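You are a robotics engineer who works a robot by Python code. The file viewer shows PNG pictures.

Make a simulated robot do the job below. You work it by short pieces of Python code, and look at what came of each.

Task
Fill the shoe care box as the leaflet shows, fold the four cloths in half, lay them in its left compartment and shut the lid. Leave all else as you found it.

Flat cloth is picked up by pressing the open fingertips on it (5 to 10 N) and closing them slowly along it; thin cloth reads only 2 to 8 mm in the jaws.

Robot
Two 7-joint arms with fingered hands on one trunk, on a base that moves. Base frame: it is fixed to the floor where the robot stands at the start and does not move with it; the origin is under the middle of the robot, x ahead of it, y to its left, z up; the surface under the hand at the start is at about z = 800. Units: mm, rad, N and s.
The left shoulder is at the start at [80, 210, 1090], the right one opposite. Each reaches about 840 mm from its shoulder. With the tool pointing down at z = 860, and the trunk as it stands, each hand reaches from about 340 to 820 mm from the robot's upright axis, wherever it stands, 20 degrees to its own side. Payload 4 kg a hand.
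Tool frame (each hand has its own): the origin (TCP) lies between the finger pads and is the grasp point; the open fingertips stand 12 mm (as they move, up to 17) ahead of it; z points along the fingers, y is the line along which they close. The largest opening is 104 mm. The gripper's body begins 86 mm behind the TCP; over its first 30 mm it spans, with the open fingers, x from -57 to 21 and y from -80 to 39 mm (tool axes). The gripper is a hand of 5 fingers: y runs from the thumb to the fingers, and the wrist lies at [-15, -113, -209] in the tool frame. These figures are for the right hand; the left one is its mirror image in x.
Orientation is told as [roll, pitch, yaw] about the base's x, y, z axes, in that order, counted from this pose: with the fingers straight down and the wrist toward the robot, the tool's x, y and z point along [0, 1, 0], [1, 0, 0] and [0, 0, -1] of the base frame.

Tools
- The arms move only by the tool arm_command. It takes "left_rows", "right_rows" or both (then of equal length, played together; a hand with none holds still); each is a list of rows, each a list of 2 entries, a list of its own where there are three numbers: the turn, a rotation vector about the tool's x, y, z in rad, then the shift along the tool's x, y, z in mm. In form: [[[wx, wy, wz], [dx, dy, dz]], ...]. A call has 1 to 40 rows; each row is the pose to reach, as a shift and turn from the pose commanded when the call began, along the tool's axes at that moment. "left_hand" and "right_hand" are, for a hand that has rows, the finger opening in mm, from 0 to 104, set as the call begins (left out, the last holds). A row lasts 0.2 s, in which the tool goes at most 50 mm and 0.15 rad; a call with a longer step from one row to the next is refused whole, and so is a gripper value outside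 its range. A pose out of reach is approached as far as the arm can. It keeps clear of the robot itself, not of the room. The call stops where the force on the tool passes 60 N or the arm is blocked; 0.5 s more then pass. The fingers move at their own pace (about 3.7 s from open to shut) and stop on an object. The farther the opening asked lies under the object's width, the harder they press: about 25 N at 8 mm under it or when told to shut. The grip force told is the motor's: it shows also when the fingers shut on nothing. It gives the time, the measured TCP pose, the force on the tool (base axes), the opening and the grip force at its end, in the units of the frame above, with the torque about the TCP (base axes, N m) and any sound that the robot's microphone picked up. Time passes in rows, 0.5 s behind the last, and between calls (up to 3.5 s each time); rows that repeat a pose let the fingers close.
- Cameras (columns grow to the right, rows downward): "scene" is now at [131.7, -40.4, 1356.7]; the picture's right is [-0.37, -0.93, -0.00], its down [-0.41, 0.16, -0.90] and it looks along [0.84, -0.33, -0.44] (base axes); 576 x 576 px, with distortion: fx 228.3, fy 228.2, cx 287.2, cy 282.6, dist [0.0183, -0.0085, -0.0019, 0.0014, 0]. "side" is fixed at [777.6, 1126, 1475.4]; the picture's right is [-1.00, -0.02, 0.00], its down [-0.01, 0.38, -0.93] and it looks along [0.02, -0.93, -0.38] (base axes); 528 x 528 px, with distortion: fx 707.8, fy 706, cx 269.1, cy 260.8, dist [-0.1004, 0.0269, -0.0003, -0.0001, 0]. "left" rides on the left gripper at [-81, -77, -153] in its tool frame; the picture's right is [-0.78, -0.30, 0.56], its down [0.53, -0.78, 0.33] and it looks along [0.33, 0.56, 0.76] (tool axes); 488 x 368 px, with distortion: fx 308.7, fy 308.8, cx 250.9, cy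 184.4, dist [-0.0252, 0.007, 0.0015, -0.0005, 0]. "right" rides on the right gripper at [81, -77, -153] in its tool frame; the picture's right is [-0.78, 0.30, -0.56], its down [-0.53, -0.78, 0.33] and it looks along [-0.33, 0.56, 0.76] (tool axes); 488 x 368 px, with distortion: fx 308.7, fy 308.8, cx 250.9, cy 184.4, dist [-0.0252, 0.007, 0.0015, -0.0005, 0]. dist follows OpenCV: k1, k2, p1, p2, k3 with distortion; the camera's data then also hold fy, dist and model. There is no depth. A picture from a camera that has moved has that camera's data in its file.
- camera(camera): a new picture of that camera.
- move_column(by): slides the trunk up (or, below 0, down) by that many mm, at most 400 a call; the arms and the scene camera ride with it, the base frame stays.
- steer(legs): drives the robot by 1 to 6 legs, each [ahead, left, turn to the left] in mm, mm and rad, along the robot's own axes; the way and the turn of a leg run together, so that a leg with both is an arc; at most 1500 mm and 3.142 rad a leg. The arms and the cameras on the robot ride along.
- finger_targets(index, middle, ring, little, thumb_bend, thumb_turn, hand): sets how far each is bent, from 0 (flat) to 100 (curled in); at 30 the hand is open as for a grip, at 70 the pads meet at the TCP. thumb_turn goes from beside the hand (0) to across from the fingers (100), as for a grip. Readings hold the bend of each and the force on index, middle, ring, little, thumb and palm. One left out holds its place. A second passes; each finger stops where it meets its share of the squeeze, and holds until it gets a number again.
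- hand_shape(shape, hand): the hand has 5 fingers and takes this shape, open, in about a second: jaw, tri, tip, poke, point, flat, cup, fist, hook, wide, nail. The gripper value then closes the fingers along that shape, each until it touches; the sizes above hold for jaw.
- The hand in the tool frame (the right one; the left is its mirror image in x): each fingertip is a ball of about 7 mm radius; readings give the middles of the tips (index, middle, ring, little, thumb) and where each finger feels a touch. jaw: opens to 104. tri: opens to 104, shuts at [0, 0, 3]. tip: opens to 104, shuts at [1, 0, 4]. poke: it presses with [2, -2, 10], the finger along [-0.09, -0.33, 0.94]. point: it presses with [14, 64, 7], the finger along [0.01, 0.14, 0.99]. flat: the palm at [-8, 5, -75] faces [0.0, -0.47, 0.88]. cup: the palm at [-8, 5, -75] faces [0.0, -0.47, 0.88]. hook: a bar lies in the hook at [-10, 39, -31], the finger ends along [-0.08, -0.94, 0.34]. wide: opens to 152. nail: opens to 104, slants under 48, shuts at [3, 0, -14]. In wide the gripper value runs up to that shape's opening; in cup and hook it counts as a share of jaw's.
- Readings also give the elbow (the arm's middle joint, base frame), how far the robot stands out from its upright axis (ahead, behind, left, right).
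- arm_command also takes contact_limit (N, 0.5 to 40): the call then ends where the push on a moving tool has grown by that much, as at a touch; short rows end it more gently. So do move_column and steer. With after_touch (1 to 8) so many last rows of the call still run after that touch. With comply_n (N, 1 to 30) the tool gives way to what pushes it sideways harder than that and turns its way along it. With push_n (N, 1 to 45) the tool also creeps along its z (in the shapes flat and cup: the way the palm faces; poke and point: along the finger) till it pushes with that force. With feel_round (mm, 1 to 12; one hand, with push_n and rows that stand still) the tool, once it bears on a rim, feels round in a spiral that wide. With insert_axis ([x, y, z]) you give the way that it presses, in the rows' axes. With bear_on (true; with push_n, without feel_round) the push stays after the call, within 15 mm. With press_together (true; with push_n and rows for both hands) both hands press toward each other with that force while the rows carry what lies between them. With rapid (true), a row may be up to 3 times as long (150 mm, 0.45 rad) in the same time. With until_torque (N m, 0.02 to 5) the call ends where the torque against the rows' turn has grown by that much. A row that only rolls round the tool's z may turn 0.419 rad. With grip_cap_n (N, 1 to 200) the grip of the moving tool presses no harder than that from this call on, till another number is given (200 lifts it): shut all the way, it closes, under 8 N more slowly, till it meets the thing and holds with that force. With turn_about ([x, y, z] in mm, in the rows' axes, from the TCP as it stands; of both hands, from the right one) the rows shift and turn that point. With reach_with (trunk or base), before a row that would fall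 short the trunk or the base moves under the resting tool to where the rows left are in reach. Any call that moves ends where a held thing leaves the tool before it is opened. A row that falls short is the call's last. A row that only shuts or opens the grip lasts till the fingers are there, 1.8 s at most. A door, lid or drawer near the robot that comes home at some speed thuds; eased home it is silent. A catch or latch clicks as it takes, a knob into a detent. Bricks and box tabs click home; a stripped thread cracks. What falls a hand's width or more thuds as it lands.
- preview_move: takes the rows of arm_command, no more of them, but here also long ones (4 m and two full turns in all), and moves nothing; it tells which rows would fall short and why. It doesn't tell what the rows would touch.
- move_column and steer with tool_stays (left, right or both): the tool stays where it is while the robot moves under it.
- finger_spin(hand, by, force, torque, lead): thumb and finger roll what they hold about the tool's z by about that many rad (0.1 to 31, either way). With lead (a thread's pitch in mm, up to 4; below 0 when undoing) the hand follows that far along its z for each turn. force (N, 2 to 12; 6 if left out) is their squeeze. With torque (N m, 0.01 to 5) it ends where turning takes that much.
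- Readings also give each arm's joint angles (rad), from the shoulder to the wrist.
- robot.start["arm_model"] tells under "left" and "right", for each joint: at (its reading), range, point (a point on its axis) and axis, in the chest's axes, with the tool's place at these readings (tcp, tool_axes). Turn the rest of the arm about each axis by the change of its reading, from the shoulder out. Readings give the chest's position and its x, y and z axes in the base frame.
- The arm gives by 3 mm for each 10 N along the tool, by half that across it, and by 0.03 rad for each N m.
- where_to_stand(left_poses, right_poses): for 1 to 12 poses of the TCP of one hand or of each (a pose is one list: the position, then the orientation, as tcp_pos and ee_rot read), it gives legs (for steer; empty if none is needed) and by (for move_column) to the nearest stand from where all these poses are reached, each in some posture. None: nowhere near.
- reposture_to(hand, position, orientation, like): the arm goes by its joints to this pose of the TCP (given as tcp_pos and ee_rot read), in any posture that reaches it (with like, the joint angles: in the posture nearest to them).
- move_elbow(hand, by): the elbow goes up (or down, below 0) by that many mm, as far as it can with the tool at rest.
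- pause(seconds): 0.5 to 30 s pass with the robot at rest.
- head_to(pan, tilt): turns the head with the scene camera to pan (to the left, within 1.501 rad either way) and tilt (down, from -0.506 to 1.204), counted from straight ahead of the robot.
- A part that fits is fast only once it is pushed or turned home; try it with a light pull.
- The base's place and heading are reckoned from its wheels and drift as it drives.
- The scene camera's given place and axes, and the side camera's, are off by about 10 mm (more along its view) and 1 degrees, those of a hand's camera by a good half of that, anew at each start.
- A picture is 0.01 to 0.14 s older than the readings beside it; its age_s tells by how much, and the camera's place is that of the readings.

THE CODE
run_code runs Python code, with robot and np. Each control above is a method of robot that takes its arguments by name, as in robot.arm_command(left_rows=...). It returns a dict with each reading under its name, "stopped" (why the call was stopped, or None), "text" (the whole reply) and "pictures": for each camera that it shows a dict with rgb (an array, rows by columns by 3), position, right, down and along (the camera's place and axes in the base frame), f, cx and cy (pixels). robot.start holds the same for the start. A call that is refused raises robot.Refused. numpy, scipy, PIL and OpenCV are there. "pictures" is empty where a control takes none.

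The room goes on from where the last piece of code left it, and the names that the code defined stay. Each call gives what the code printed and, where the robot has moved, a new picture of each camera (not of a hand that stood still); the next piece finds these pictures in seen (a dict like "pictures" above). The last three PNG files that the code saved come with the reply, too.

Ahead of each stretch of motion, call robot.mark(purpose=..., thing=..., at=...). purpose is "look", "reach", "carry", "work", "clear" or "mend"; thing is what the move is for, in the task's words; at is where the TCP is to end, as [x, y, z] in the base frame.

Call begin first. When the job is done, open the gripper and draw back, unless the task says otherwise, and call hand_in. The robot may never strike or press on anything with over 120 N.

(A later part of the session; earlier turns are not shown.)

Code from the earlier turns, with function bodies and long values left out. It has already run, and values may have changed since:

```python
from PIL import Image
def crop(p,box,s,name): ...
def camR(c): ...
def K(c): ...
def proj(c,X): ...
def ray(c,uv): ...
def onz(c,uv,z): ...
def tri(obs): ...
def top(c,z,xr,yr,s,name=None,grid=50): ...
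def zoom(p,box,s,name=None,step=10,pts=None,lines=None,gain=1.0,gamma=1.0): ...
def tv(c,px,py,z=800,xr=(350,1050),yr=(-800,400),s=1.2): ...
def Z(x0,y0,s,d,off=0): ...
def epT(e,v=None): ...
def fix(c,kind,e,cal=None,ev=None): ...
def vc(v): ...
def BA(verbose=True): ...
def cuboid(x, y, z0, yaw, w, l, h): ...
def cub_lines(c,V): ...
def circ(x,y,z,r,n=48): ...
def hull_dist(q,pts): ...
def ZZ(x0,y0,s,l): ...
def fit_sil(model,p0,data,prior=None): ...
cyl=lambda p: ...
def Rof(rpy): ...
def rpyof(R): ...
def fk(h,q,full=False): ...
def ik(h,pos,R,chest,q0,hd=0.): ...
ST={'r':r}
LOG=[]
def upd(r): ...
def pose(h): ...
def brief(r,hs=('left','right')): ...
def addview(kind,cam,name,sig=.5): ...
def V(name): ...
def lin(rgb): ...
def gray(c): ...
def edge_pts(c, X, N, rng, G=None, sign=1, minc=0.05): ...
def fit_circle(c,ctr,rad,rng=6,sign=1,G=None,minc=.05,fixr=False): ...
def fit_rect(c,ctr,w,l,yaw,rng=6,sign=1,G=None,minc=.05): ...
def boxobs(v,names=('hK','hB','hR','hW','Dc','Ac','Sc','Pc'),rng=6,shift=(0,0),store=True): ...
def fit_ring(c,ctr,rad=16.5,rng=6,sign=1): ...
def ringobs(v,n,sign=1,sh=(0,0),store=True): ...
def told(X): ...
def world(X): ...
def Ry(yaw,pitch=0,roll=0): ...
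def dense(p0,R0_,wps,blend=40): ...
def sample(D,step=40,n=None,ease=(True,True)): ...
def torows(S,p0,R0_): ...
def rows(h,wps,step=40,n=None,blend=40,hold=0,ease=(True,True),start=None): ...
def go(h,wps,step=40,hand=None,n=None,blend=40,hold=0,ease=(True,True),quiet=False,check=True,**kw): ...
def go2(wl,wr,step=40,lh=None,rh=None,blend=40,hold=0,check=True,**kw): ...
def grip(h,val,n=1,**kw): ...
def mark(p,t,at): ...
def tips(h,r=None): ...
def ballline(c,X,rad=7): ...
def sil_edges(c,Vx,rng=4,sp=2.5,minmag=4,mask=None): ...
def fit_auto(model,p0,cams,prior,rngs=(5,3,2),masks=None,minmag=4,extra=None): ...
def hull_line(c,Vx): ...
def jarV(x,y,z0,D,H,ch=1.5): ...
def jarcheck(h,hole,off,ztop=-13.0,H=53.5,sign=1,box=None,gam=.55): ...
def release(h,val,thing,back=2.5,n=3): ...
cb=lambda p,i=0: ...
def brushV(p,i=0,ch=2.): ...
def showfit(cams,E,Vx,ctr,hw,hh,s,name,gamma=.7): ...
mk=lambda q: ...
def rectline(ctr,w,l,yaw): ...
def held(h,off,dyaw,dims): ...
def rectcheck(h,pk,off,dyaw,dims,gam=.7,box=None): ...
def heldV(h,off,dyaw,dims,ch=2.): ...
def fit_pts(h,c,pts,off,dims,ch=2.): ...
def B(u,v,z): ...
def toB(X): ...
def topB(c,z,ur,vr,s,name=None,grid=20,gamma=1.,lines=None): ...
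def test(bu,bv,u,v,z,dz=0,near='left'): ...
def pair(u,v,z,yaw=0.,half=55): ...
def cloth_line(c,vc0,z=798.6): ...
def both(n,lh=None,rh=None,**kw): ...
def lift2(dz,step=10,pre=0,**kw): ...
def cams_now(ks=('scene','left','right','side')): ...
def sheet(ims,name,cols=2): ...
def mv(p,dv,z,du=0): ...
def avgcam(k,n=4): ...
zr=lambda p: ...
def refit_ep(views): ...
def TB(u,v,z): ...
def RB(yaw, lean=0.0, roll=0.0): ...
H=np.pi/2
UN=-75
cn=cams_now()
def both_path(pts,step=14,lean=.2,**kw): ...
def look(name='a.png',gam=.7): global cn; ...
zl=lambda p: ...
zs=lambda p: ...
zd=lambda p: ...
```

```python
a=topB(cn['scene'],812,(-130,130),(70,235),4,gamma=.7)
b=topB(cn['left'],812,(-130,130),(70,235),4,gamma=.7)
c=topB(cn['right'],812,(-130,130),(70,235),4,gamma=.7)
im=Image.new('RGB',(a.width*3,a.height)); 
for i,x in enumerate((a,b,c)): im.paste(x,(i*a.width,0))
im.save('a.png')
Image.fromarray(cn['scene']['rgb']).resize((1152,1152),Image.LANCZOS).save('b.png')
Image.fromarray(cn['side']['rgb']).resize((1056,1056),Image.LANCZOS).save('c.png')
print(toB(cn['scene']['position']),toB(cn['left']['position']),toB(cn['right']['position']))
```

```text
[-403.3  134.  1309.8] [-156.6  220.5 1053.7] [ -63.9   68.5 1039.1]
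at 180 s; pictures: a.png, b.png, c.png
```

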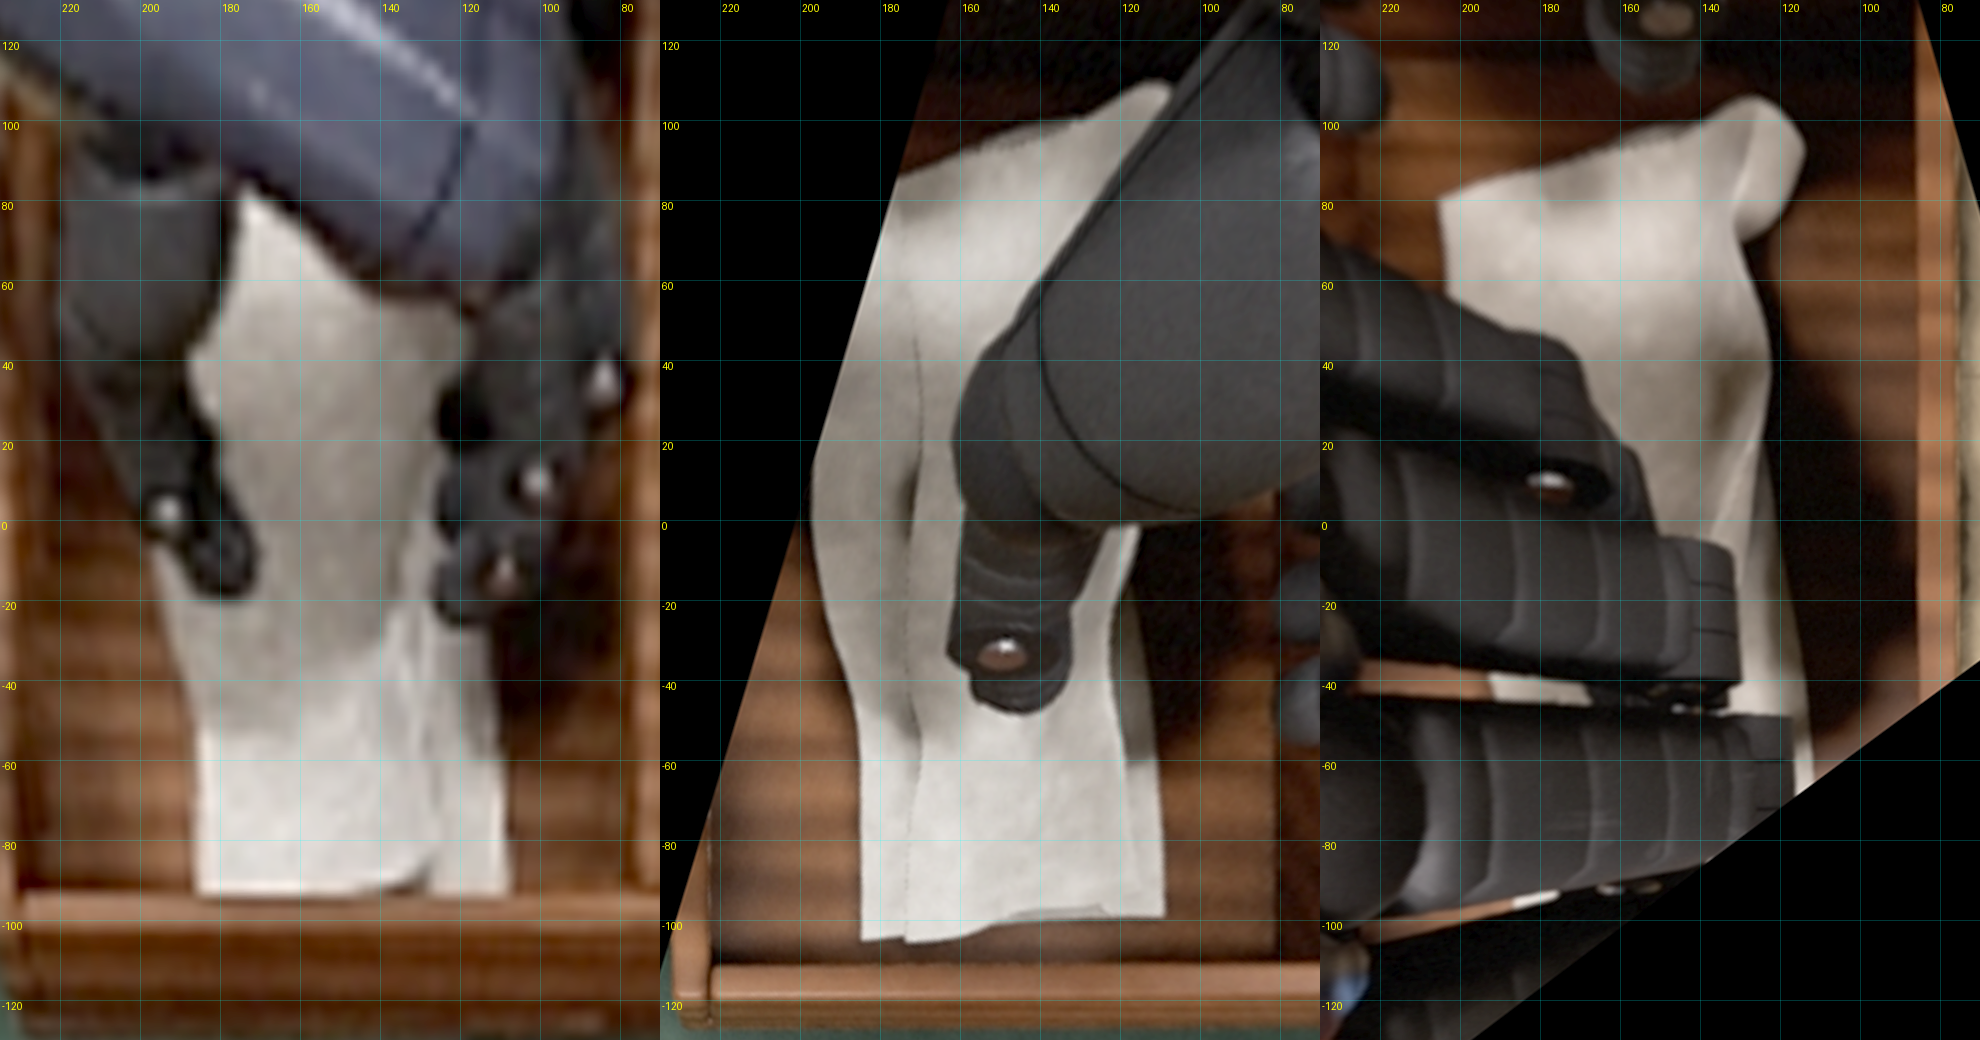

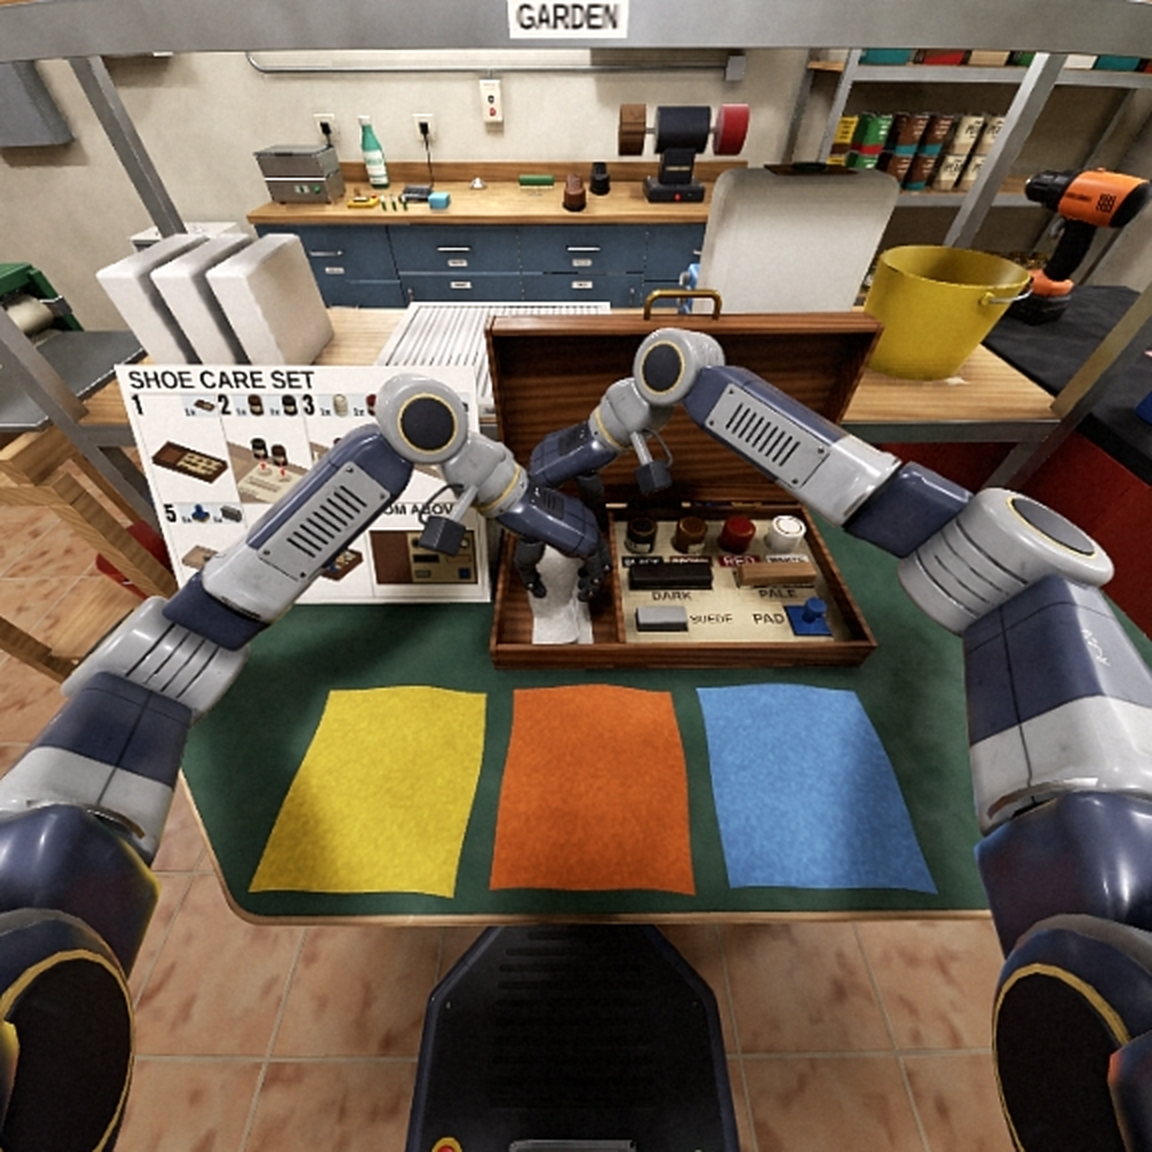

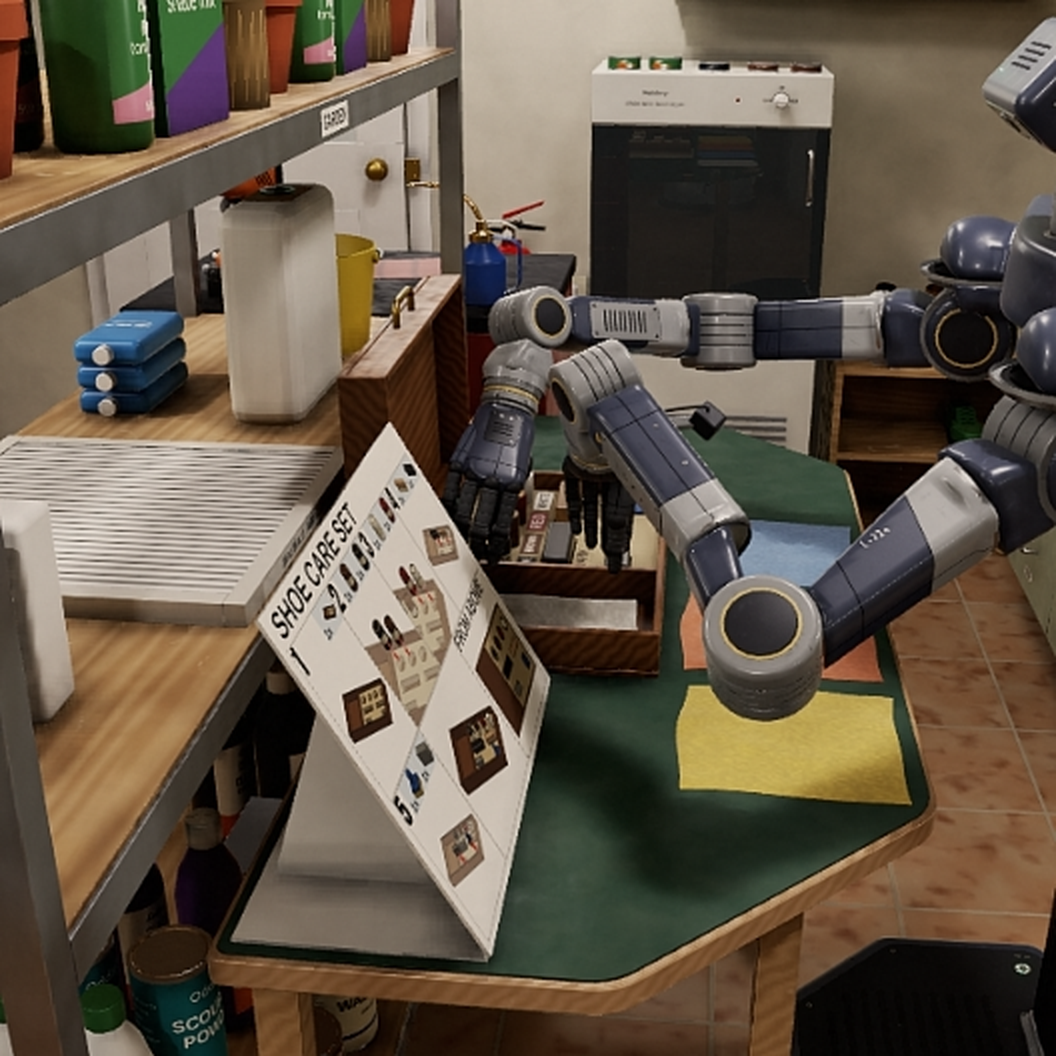

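```python
print(ST['r']['text'])
for L in LOG[-22:]:
    print(L['clock'],[ (toB(world(L[h+'_tcp_pos'])).round(1).tolist(), L[h+'_opening'], L[h+'_wrist_force']) for h in ('left','right')])
```

```text
clock: 180.4
left_tcp_pos: [732.6, -215.9, 899.8]
left_ee_rot: [-0.002, 0.003, -1.653]
left_wrist_force: [-1.8, -0.3, -1.1]
left_ft_torque: [-0.12, -0.24, -0.19]
left_opening: 33.0
left_grasp_force: 0.1
left_shape: jaw
left_bend: [57.0, 57.0, 57.0, 57.0, 57.0, 100.0]
left_finger forces: [0.1, 0.0, 0.1, 0.0, 0.0, 0.1]
left_fingertips: [[-5.4, 23.6, 4.2], [11.5, 23.1, 3.9], [28.2, 24.0, 1.0], [43.4, 26.5, -12.0], [-0.1, -24.6, 3.0]]
left_joint angles: [0.431, 1.171, -1.052, 1.557, 1.487, -1.51, -0.581]
left_elbow: [625.0, 126.0, 968.0]
right_tcp_pos: [859.6, -226.6, 900.6]
right_ee_rot: [-0.197, 0.0, 1.489]
right_wrist_force: [0.0, -0.3, 0.8]
right_ft_torque: [0.1, 0.05, 0.07]
right_opening: 34.2
right_grasp_force: 0.1
right_shape: jaw
right_bend: [57.0, 57.0, 57.0, 57.0, 57.0, 100.0]
right_finger forces: [0.1, 0.0, 0.0, 0.0, 0.0, 0.0]
right_fingertips: [[6.4, 24.6, 3.7], [-11.1, 24.3, 3.2], [-27.4, 24.7, 0.0], [-43.6, 26.0, -11.9], [0.3, -25.1, 2.8]]
right_joint angles: [0.318, 1.443, -1.297, 1.117, 1.696, -1.189, -0.923]
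right_elbow: [602.0, -535.0, 1050.0]
left joints allow a turn about the tool's z of: [1.396, -3.142]
right joints allow a turn about the tool's z of: [1.571, -1.047]
trunk travel left (down, up): [-469.0, 371.0]
robot x, y, heading: [277.9, -181.1, -0.093]
stands out: [640.0, 270.0, 420.0, 400.0]
chest position: [279.4, -184.4, 1093.6]
chest axes: [[0.9962, -0.0875, -0.0033], [0.0875, 0.9962, -0.0001], [0.0033, -0.0002, 1.0]]
head pan, tilt: [0.0, 0.85]
131.4 [([-299.9, -327.4, 844.9], 93.0, [-0.8, -1.4, -1.5]), ([-192.6, -331.6, 844.2], 0.0, [0.2, -0.2, 0.5])]
132.7 [([-299.9, -327.4, 845.0], 98.0, [-0.8, -1.3, -1.5]), ([-192.6, -331.6, 844.2], 99.0, [0.2, -0.3, 0.8])]
134.5 [([-299.2, -315.7, 815.0], 65.2, [-0.9, -1.3, 1.5]), ([-191.4, -330.1, 815.0], 72.0, [-0.1, -0.4, 2.0])]
136.0 [([-299.9, -316.6, 811.6], 68.0, [-0.2, -0.4, 10.8]), ([-192.0, -329.6, 811.6], 72.0, [1.3, 0.0, 9.0])]
138.5 [([-299.9, -317.8, 810.7], 19.4, [-1.5, -3.8, 10.6]), ([-191.8, -329.6, 810.8], 20.2, [0.3, 0.5, 10.1])]
139.8 [([-298.0, -316.5, 811.5], 9.6, [-0.5, 0.6, 4.9]), ([-191.0, -329.0, 811.4], 9.6, [2.0, 1.5, 7.7])]
141.7 [([-298.3, -315.6, 844.1], 0.0, [3.1, -2.3, -2.0]), ([-192.2, -330.1, 843.9], 0.2, [-5.1, -0.1, 1.3])]
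143.7 [([-298.1, -316.2, 929.0], 0.0, [1.1, -0.6, -0.9]), ([-193.5, -330.0, 929.0], 0.0, [-0.2, 0.0, 0.9])]
147.6 [([-297.0, -384.0, 818.8], 0.0, [1.3, -0.4, 1.0]), ([-193.3, -397.9, 819.0], 0.0, [-3.5, 1.2, 2.2])]
148.3 [([-297.6, -383.9, 814.8], 0.0, [2.3, -1.8, 0.4]), ([-193.9, -397.9, 815.2], 0.0, [-1.5, 1.2, 5.9])]
151.0 [([-298.2, -353.8, 811.3], 61.2, [-1.2, -3.5, 3.3]), ([-193.1, -366.8, 812.9], 62.4, [1.2, -2.4, 6.3])]
152.9 [([-297.9, -277.9, 903.5], 62.2, [-0.5, -0.8, -0.1]), ([-193.1, -417.2, 904.1], 62.0, [-1.5, 1.4, 1.9])]
154.9 [([-320.6, -359.7, 818.4], 37.4, [-1.0, -0.1, 1.9]), ([-193.6, -351.3, 819.0], 35.8, [1.2, -0.6, 1.4])]
157.6 [([-320.6, -359.7, 818.8], 0.0, [-0.9, -0.1, 2.0]), ([-193.6, -351.5, 819.2], 0.0, [1.0, -0.6, 1.2])]
159.0 [([-321.2, -359.1, 848.1], 0.0, [-0.7, -1.3, -1.1]), ([-193.8, -351.5, 848.7], 0.0, [-2.6, -0.2, 1.9])]
161.2 [([-320.5, -333.8, 985.3], 0.0, [-0.9, -0.9, -1.1]), ([-193.1, -326.4, 985.0], 0.0, [-0.9, 1.1, 2.2])]
164.6 [([-305.8, -102.5, 984.5], 0.0, [-0.7, 1.0, -1.0]), ([-178.3, -96.1, 984.2], 0.0, [0.4, -0.3, 2.4])]
170.7 [([-74.8, 190.5, 950.1], 0.0, [-0.6, -0.5, 1.5]), ([51.9, 188.2, 949.9], 0.0, [-0.2, 1.2, 1.2])]
174.4 [([-75.3, 170.3, 876.5], 0.0, [-0.3, -0.7, 0.5]), ([52.8, 171.9, 875.9], 0.0, [-0.1, -1.6, 1.2])]
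176.5 [([-75.5, 129.9, 827.5], 0.0, [-0.6, 0.2, 2.1]), ([51.3, 129.1, 827.6], 0.0, [-1.5, 0.7, 2.6])]
178.7 [([-74.6, 145.5, 824.7], 33.2, [0.0, -1.7, 0.3]), ([52.2, 146.7, 824.6], 34.2, [-0.2, -0.5, 2.6])]
180.4 [([-75.6, 146.1, 899.8], 33.0, [-1.8, -0.3, -1.1]), ([51.8, 146.0, 900.6], 34.2, [0.0, -0.3, 0.8])]
at 180 s; pictures: none, as the robot has not moved
```

```python
mark('reach','white cloth',TB(-75,140,825))
go2([(TB(-75,140,828.5),RB(-H))],[(TB(54,156,829),RB(H,.15))],step=24,lh=26,rh=6)
mark('work','white cloth',TB(54,182,823))
both(3,push_n=5)
print([toB(world(pose(h)[0])).round(1) for h in ('left','right')])
look()
```

```text
rows 6
t 181.9 stopped None base [277.9, -181.1, -0.093] chest [279.5, -184.4, 1094.1]
  left [733.0, -221.9, 828.2] [0.005, 0.002, -1.653] F [-1.4, 0.1, 0.5] T [-0.1, -0.26, 0.1] open 26.6 grip 0.0 jaw ff [0.0, 0.0, 0.0, 0.0, 0.0, 0.1]
    tips [[-6.4, 19.7, 4.0], [10.4, 21.3, 3.4], [28.0, 19.8, 0.7], [42.7, 23.0, -12.4], [0.2, -21.0, 2.8]] q [0.461, 1.026, -1.162, 1.538, 1.379, -1.391, -0.677] elb [602.0, 127.0, 932.0]
  right [863.7, -216.7, 828.7] [-0.159, 0.002, 1.489] F [0.0, -0.4, 2.1] T [-0.16, 0.04, 0.11] open 4.8 grip 0.0 jaw ff [0.1, 0.0, 0.1, 0.0, 0.0, 0.0]
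    tips [[6.2, 6.8, 2.1], [-10.5, 9.6, 2.3], [-28.1, 10.2, 0.1], [-42.5, 11.7, -11.8], [0.1, -4.6, 1.0]] q [0.267, 1.325, -1.347, 1.021, 1.672, -1.108, -1.004] elb [602.0, -519.0, 1017.0]
  > left joints allow a turn about the tool's z of: [1.222, -1.92]
  > right joints allow a turn about the tool's z of: [1.396, -0.873]
t 183.0 stopped None base [277.9, -181.1, -0.093] chest [279.4, -184.4, 1094.1]
  left [733.2, -221.6, 824.4] [0.007, 0.002, -1.653] F [-0.4, 0.2, 0.9] T [-0.06, -0.07, 0.03] open 26.6 grip 0.1 jaw ff [0.0, 0.0, 0.0, 0.1, 0.0, 0.0]
    tips [[-6.4, 19.7, 4.0], [10.4, 21.3, 3.4], [28.0, 19.8, 0.7], [42.7, 23.0, -12.4], [0.2, -21.0, 2.8]] q [0.463, 1.018, -1.166, 1.534, 1.372, -1.386, -0.684] elb [601.0, 127.1, 930.0]
  right [864.1, -216.9, 826.5] [-0.159, 0.0, 1.489] F [-0.4, -0.3, 2.2] T [-0.11, -0.04, 0.11] open 5.6 grip 0.0 jaw ff [0.0, 0.0, 0.0, 0.1, 0.0, 0.0]
    tips [[5.5, 8.0, 3.8], [-10.8, 10.5, 3.3], [-28.1, 10.2, 0.1], [-42.5, 11.7, -11.8], [-0.5, -11.2, 3.3]] q [0.267, 1.319, -1.347, 1.019, 1.67, -1.107, -1.009] elb [602.0, -519.0, 1015.0]
  > left joints allow a turn about the tool's z of: [1.222, -1.92]
  > right joints allow a turn about the tool's z of: [1.396, -0.873]
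[array([-74.5, 140.4, 824.4]), array([ 55.5, 156.1, 826.5])]
at 183 s; pictures: scene, right, left, side, a.png
```

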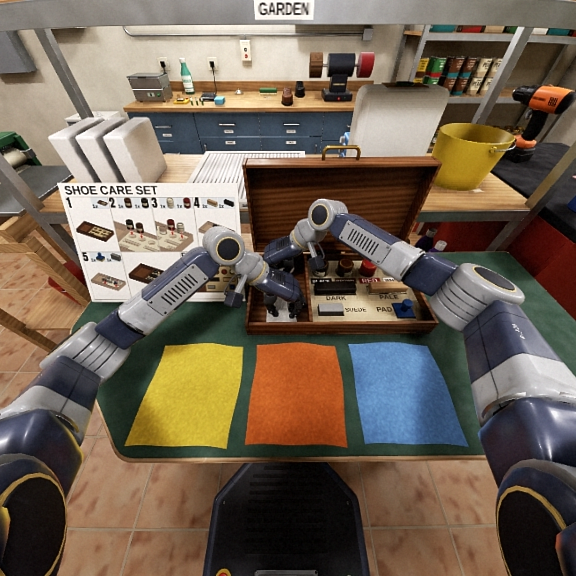

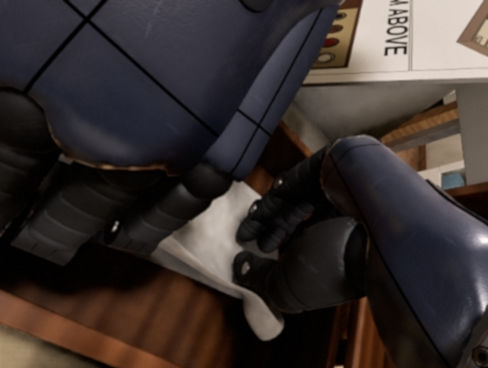

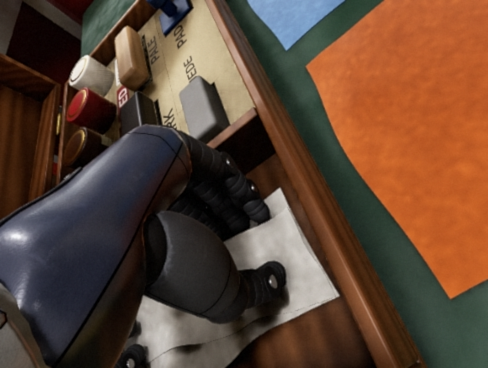

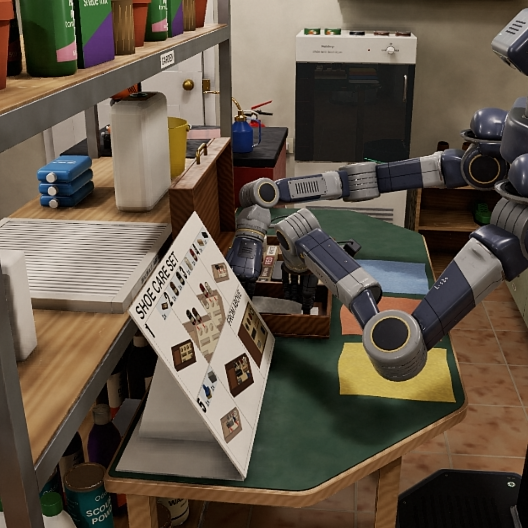

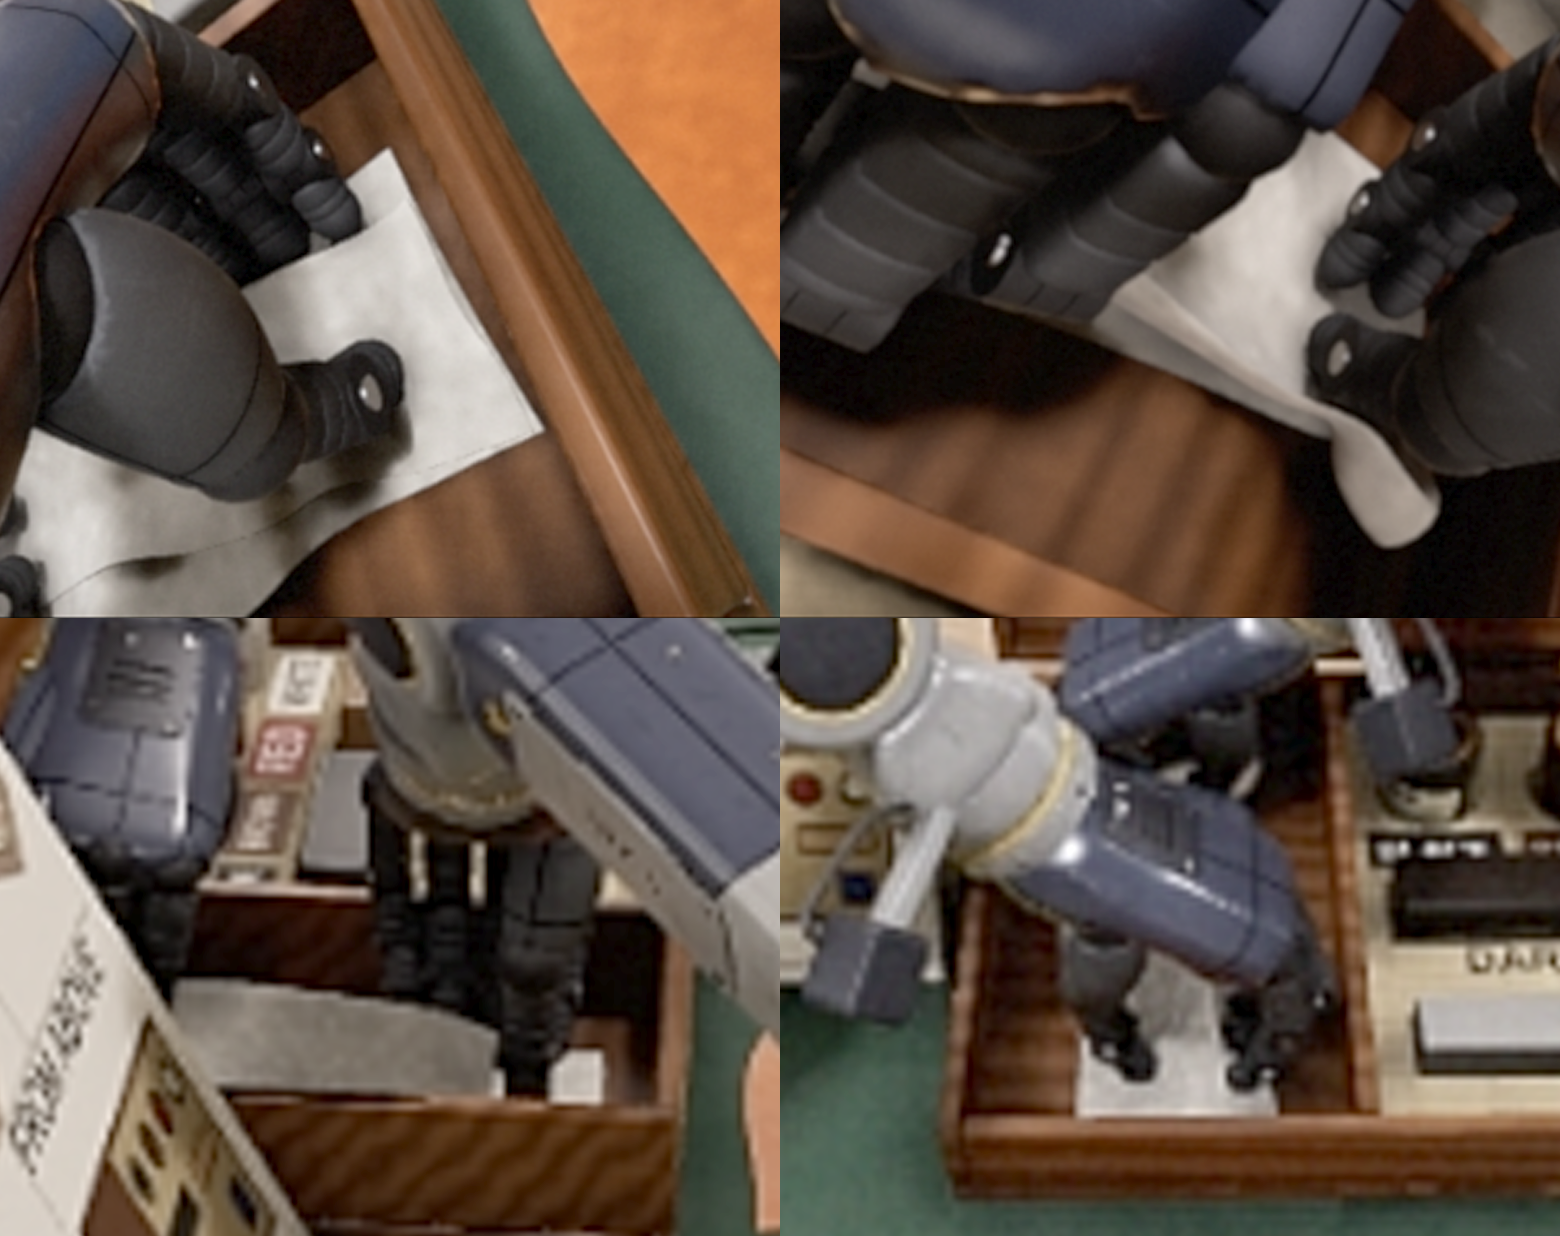

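```python
def tops(z=812,ur=(-130,130),vr=(70,235),s=4,ks=('scene','left','right'),name='a.png',gam=.7):
    ims=[topB(cn[k],z,ur,vr,s,gamma=gam) for k in ks]
    im=Image.new('RGB',(ims[0].width*len(ims),ims[0].height))
    for i,x in enumerate(ims): im.paste(x,(i*x.width,0))
    im.save(name)
tops()
```

```text
at 183 s; pictures: a.png
```

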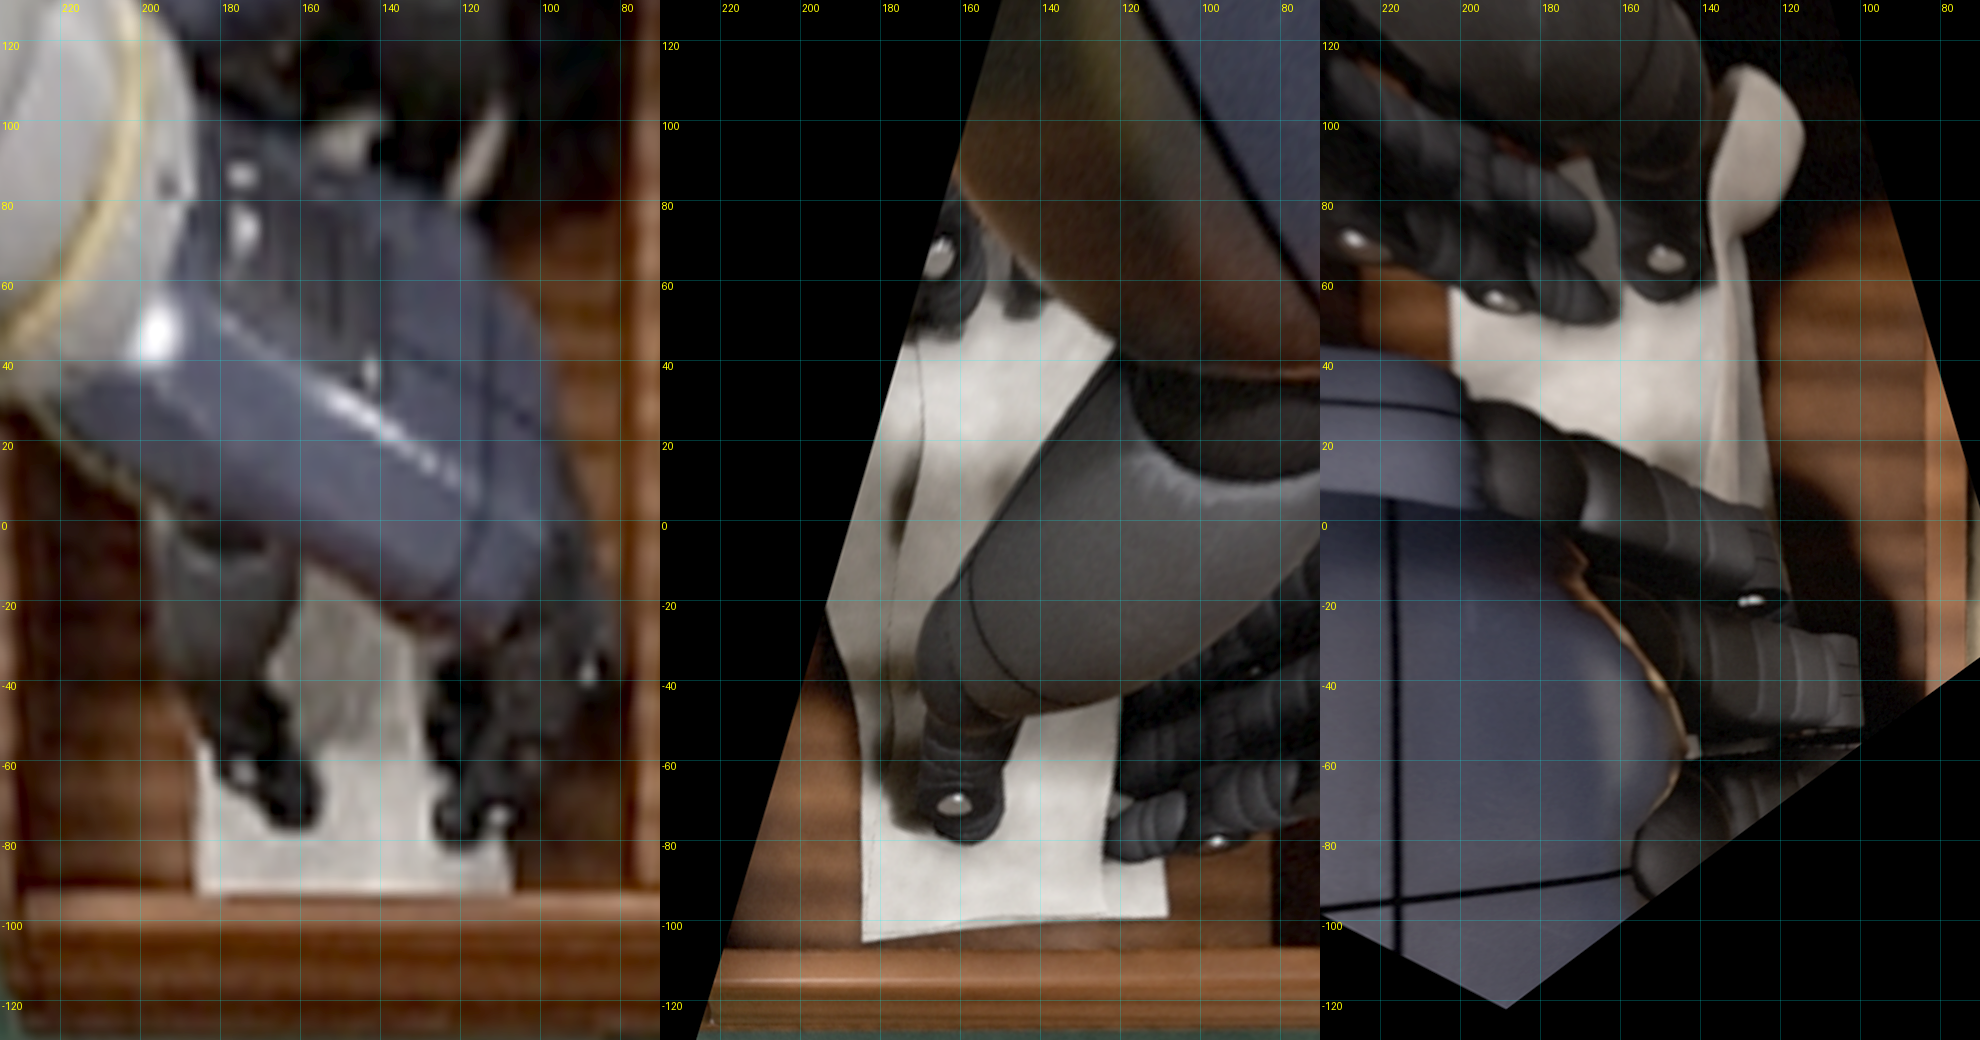

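```python
r=upd(robot.arm_command(left_rows=[[[0,0,0],[0,0,1.]]]*4,right_rows=[[[0,0,0],[0,0,2.5]]]*4,push_n=6.5)); brief(r)
print([toB(world(pose(h)[0])).round(1) for h in ('left','right')])
```

```text
t 184.3 stopped None base [277.9, -181.1, -0.093] chest [278.6, -184.4, 1094.3]
  left [733.6, -222.4, 822.1] [0.009, -0.003, -1.651] F [-0.5, -0.2, 7.6] T [-0.09, -0.12, 0.08] open 27.2 grip 0.2 jaw ff [0.1, 0.0, 0.0, 0.0, 0.1, 0.0]
    tips [[-6.4, 19.7, 4.0], [10.4, 21.3, 3.4], [28.0, 19.8, 0.7], [42.7, 23.0, -12.4], [0.2, -21.0, 2.8]] q [0.464, 1.011, -1.168, 1.531, 1.368, -1.379, -0.693] elb [600.0, 127.0, 928.0]
  right [864.2, -216.8, 822.2] [-0.152, -0.003, 1.487] F [-0.3, -1.1, 4.0] T [0.01, -0.09, 0.04] open 6.4 grip 0.0 jaw ff [1.1, 0.0, 0.0, 0.0, 0.1, 0.1]
    tips [[6.1, 9.3, 3.4], [-10.8, 10.5, 3.3], [-28.1, 10.2, 0.1], [-42.5, 11.7, -11.8], [-0.5, -11.2, 3.3]] q [0.262, 1.309, -1.344, 1.002, 1.672, -1.107, -1.019] elb [602.0, -517.0, 1013.0]
  > right_touch: [[10.2, 8.7, 10.8], -, -, -, -]
  > left joints allow a turn about the tool's z of: [1.222, -1.92]
  > right joints allow a turn about the tool's z of: [1.396, -0.873]
[array([-74.1, 139.7, 822.1]), array([ 55.6, 156.2, 822.2])]
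at 185 s; pictures: scene, right, side
```

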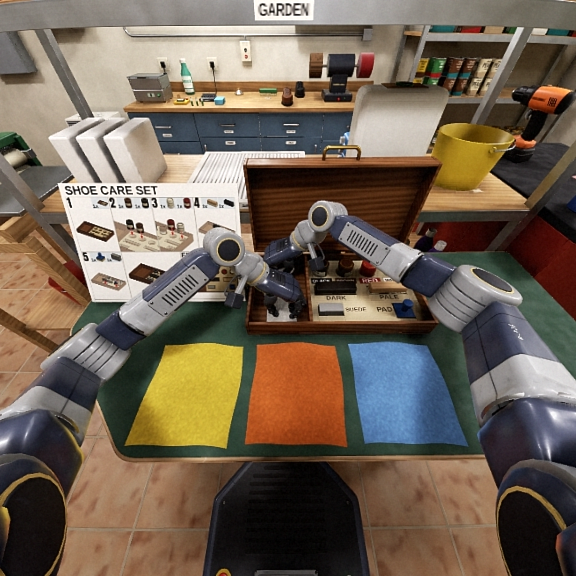

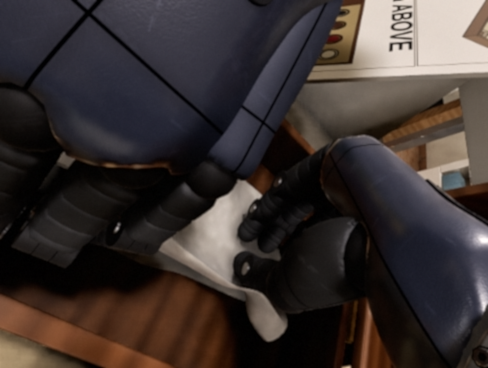

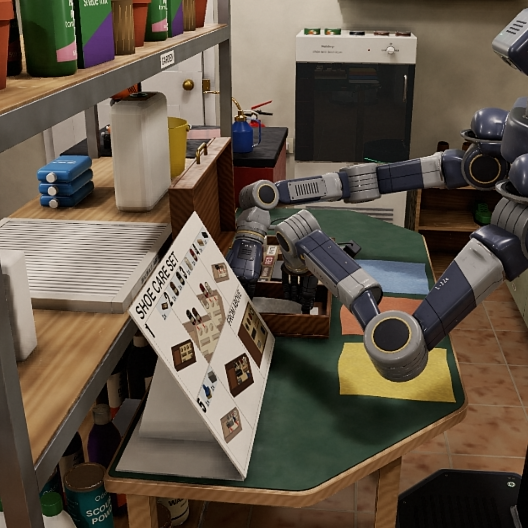

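```python
fl=[.2,.45,.7,.9,1,1]; fr=[.12,.32,.54,.76,.92,1]
r=upd(robot.arm_command(left_rows=[[[0,0,0],[0,11*f,0]] for f in fl],right_rows=[[[0,0,0],[0,27*f,0]] for f in fr],left_hand=52,push_n=6.5)); brief(r)
print([toB(world(pose(h)[0])).round(1) for h in ('left','right')])
look('b.png'); tops()
```

```text
t 191.0 stopped None base [277.9, -181.2, -0.093] chest [277.7, -185.3, 1094.2]
  left [734.3, -232.1, 822.4] [0.012, -0.016, -1.648] F [-0.5, 6.1, 7.3] T [-0.73, -0.21, 0.04] open 35.8 grip 1.6 jaw ff [0.1, 8.5, 0.0, 0.0, 0.0, 0.0]
    tips [[-6.3, 23.5, 3.6], [11.0, 24.6, 4.5], [27.8, 21.6, -0.8], [41.9, 23.9, -11.8], [-1.1, -19.8, 2.1]] q [0.443, 1.007, -1.161, 1.518, 1.361, -1.361, -0.688] elb [601.0, 122.0, 927.0]
  right [867.4, -195.3, 822.8] [-0.155, -0.014, 1.482] F [-1.7, -12.6, 8.3] T [0.34, 0.07, 0.23] open 6.2 grip 0.0 jaw ff [2.8, 9.9, 0.0, 0.0, 0.1, 0.1]
    tips [[6.2, 11.9, 4.3], [-11.9, 5.0, 1.9], [-28.1, 10.2, 0.1], [-42.5, 11.7, -11.8], [-0.5, -11.2, 3.3]] q [0.202, 1.307, -1.33, 0.965, 1.656, -1.086, -0.998] elb [608.0, -502.0, 1012.0]
  > left_touch: [-, [11.0, 56.7, -28.3], -, -, -]
  > right_touch: [[9.4, 12.8, 13.0], [-9.9, 43.8, -26.6], -, -, -]
  > left joints allow a turn about the tool's z of: [0.873, -1.92]
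  > right joints allow a turn about the tool's z of: [1.047, -0.698]
[array([-72.6, 130.1, 822.4]), array([ 57. , 177.9, 822.8])]
at 194 s; pictures: scene, right, left, side, b.png, a.png
```

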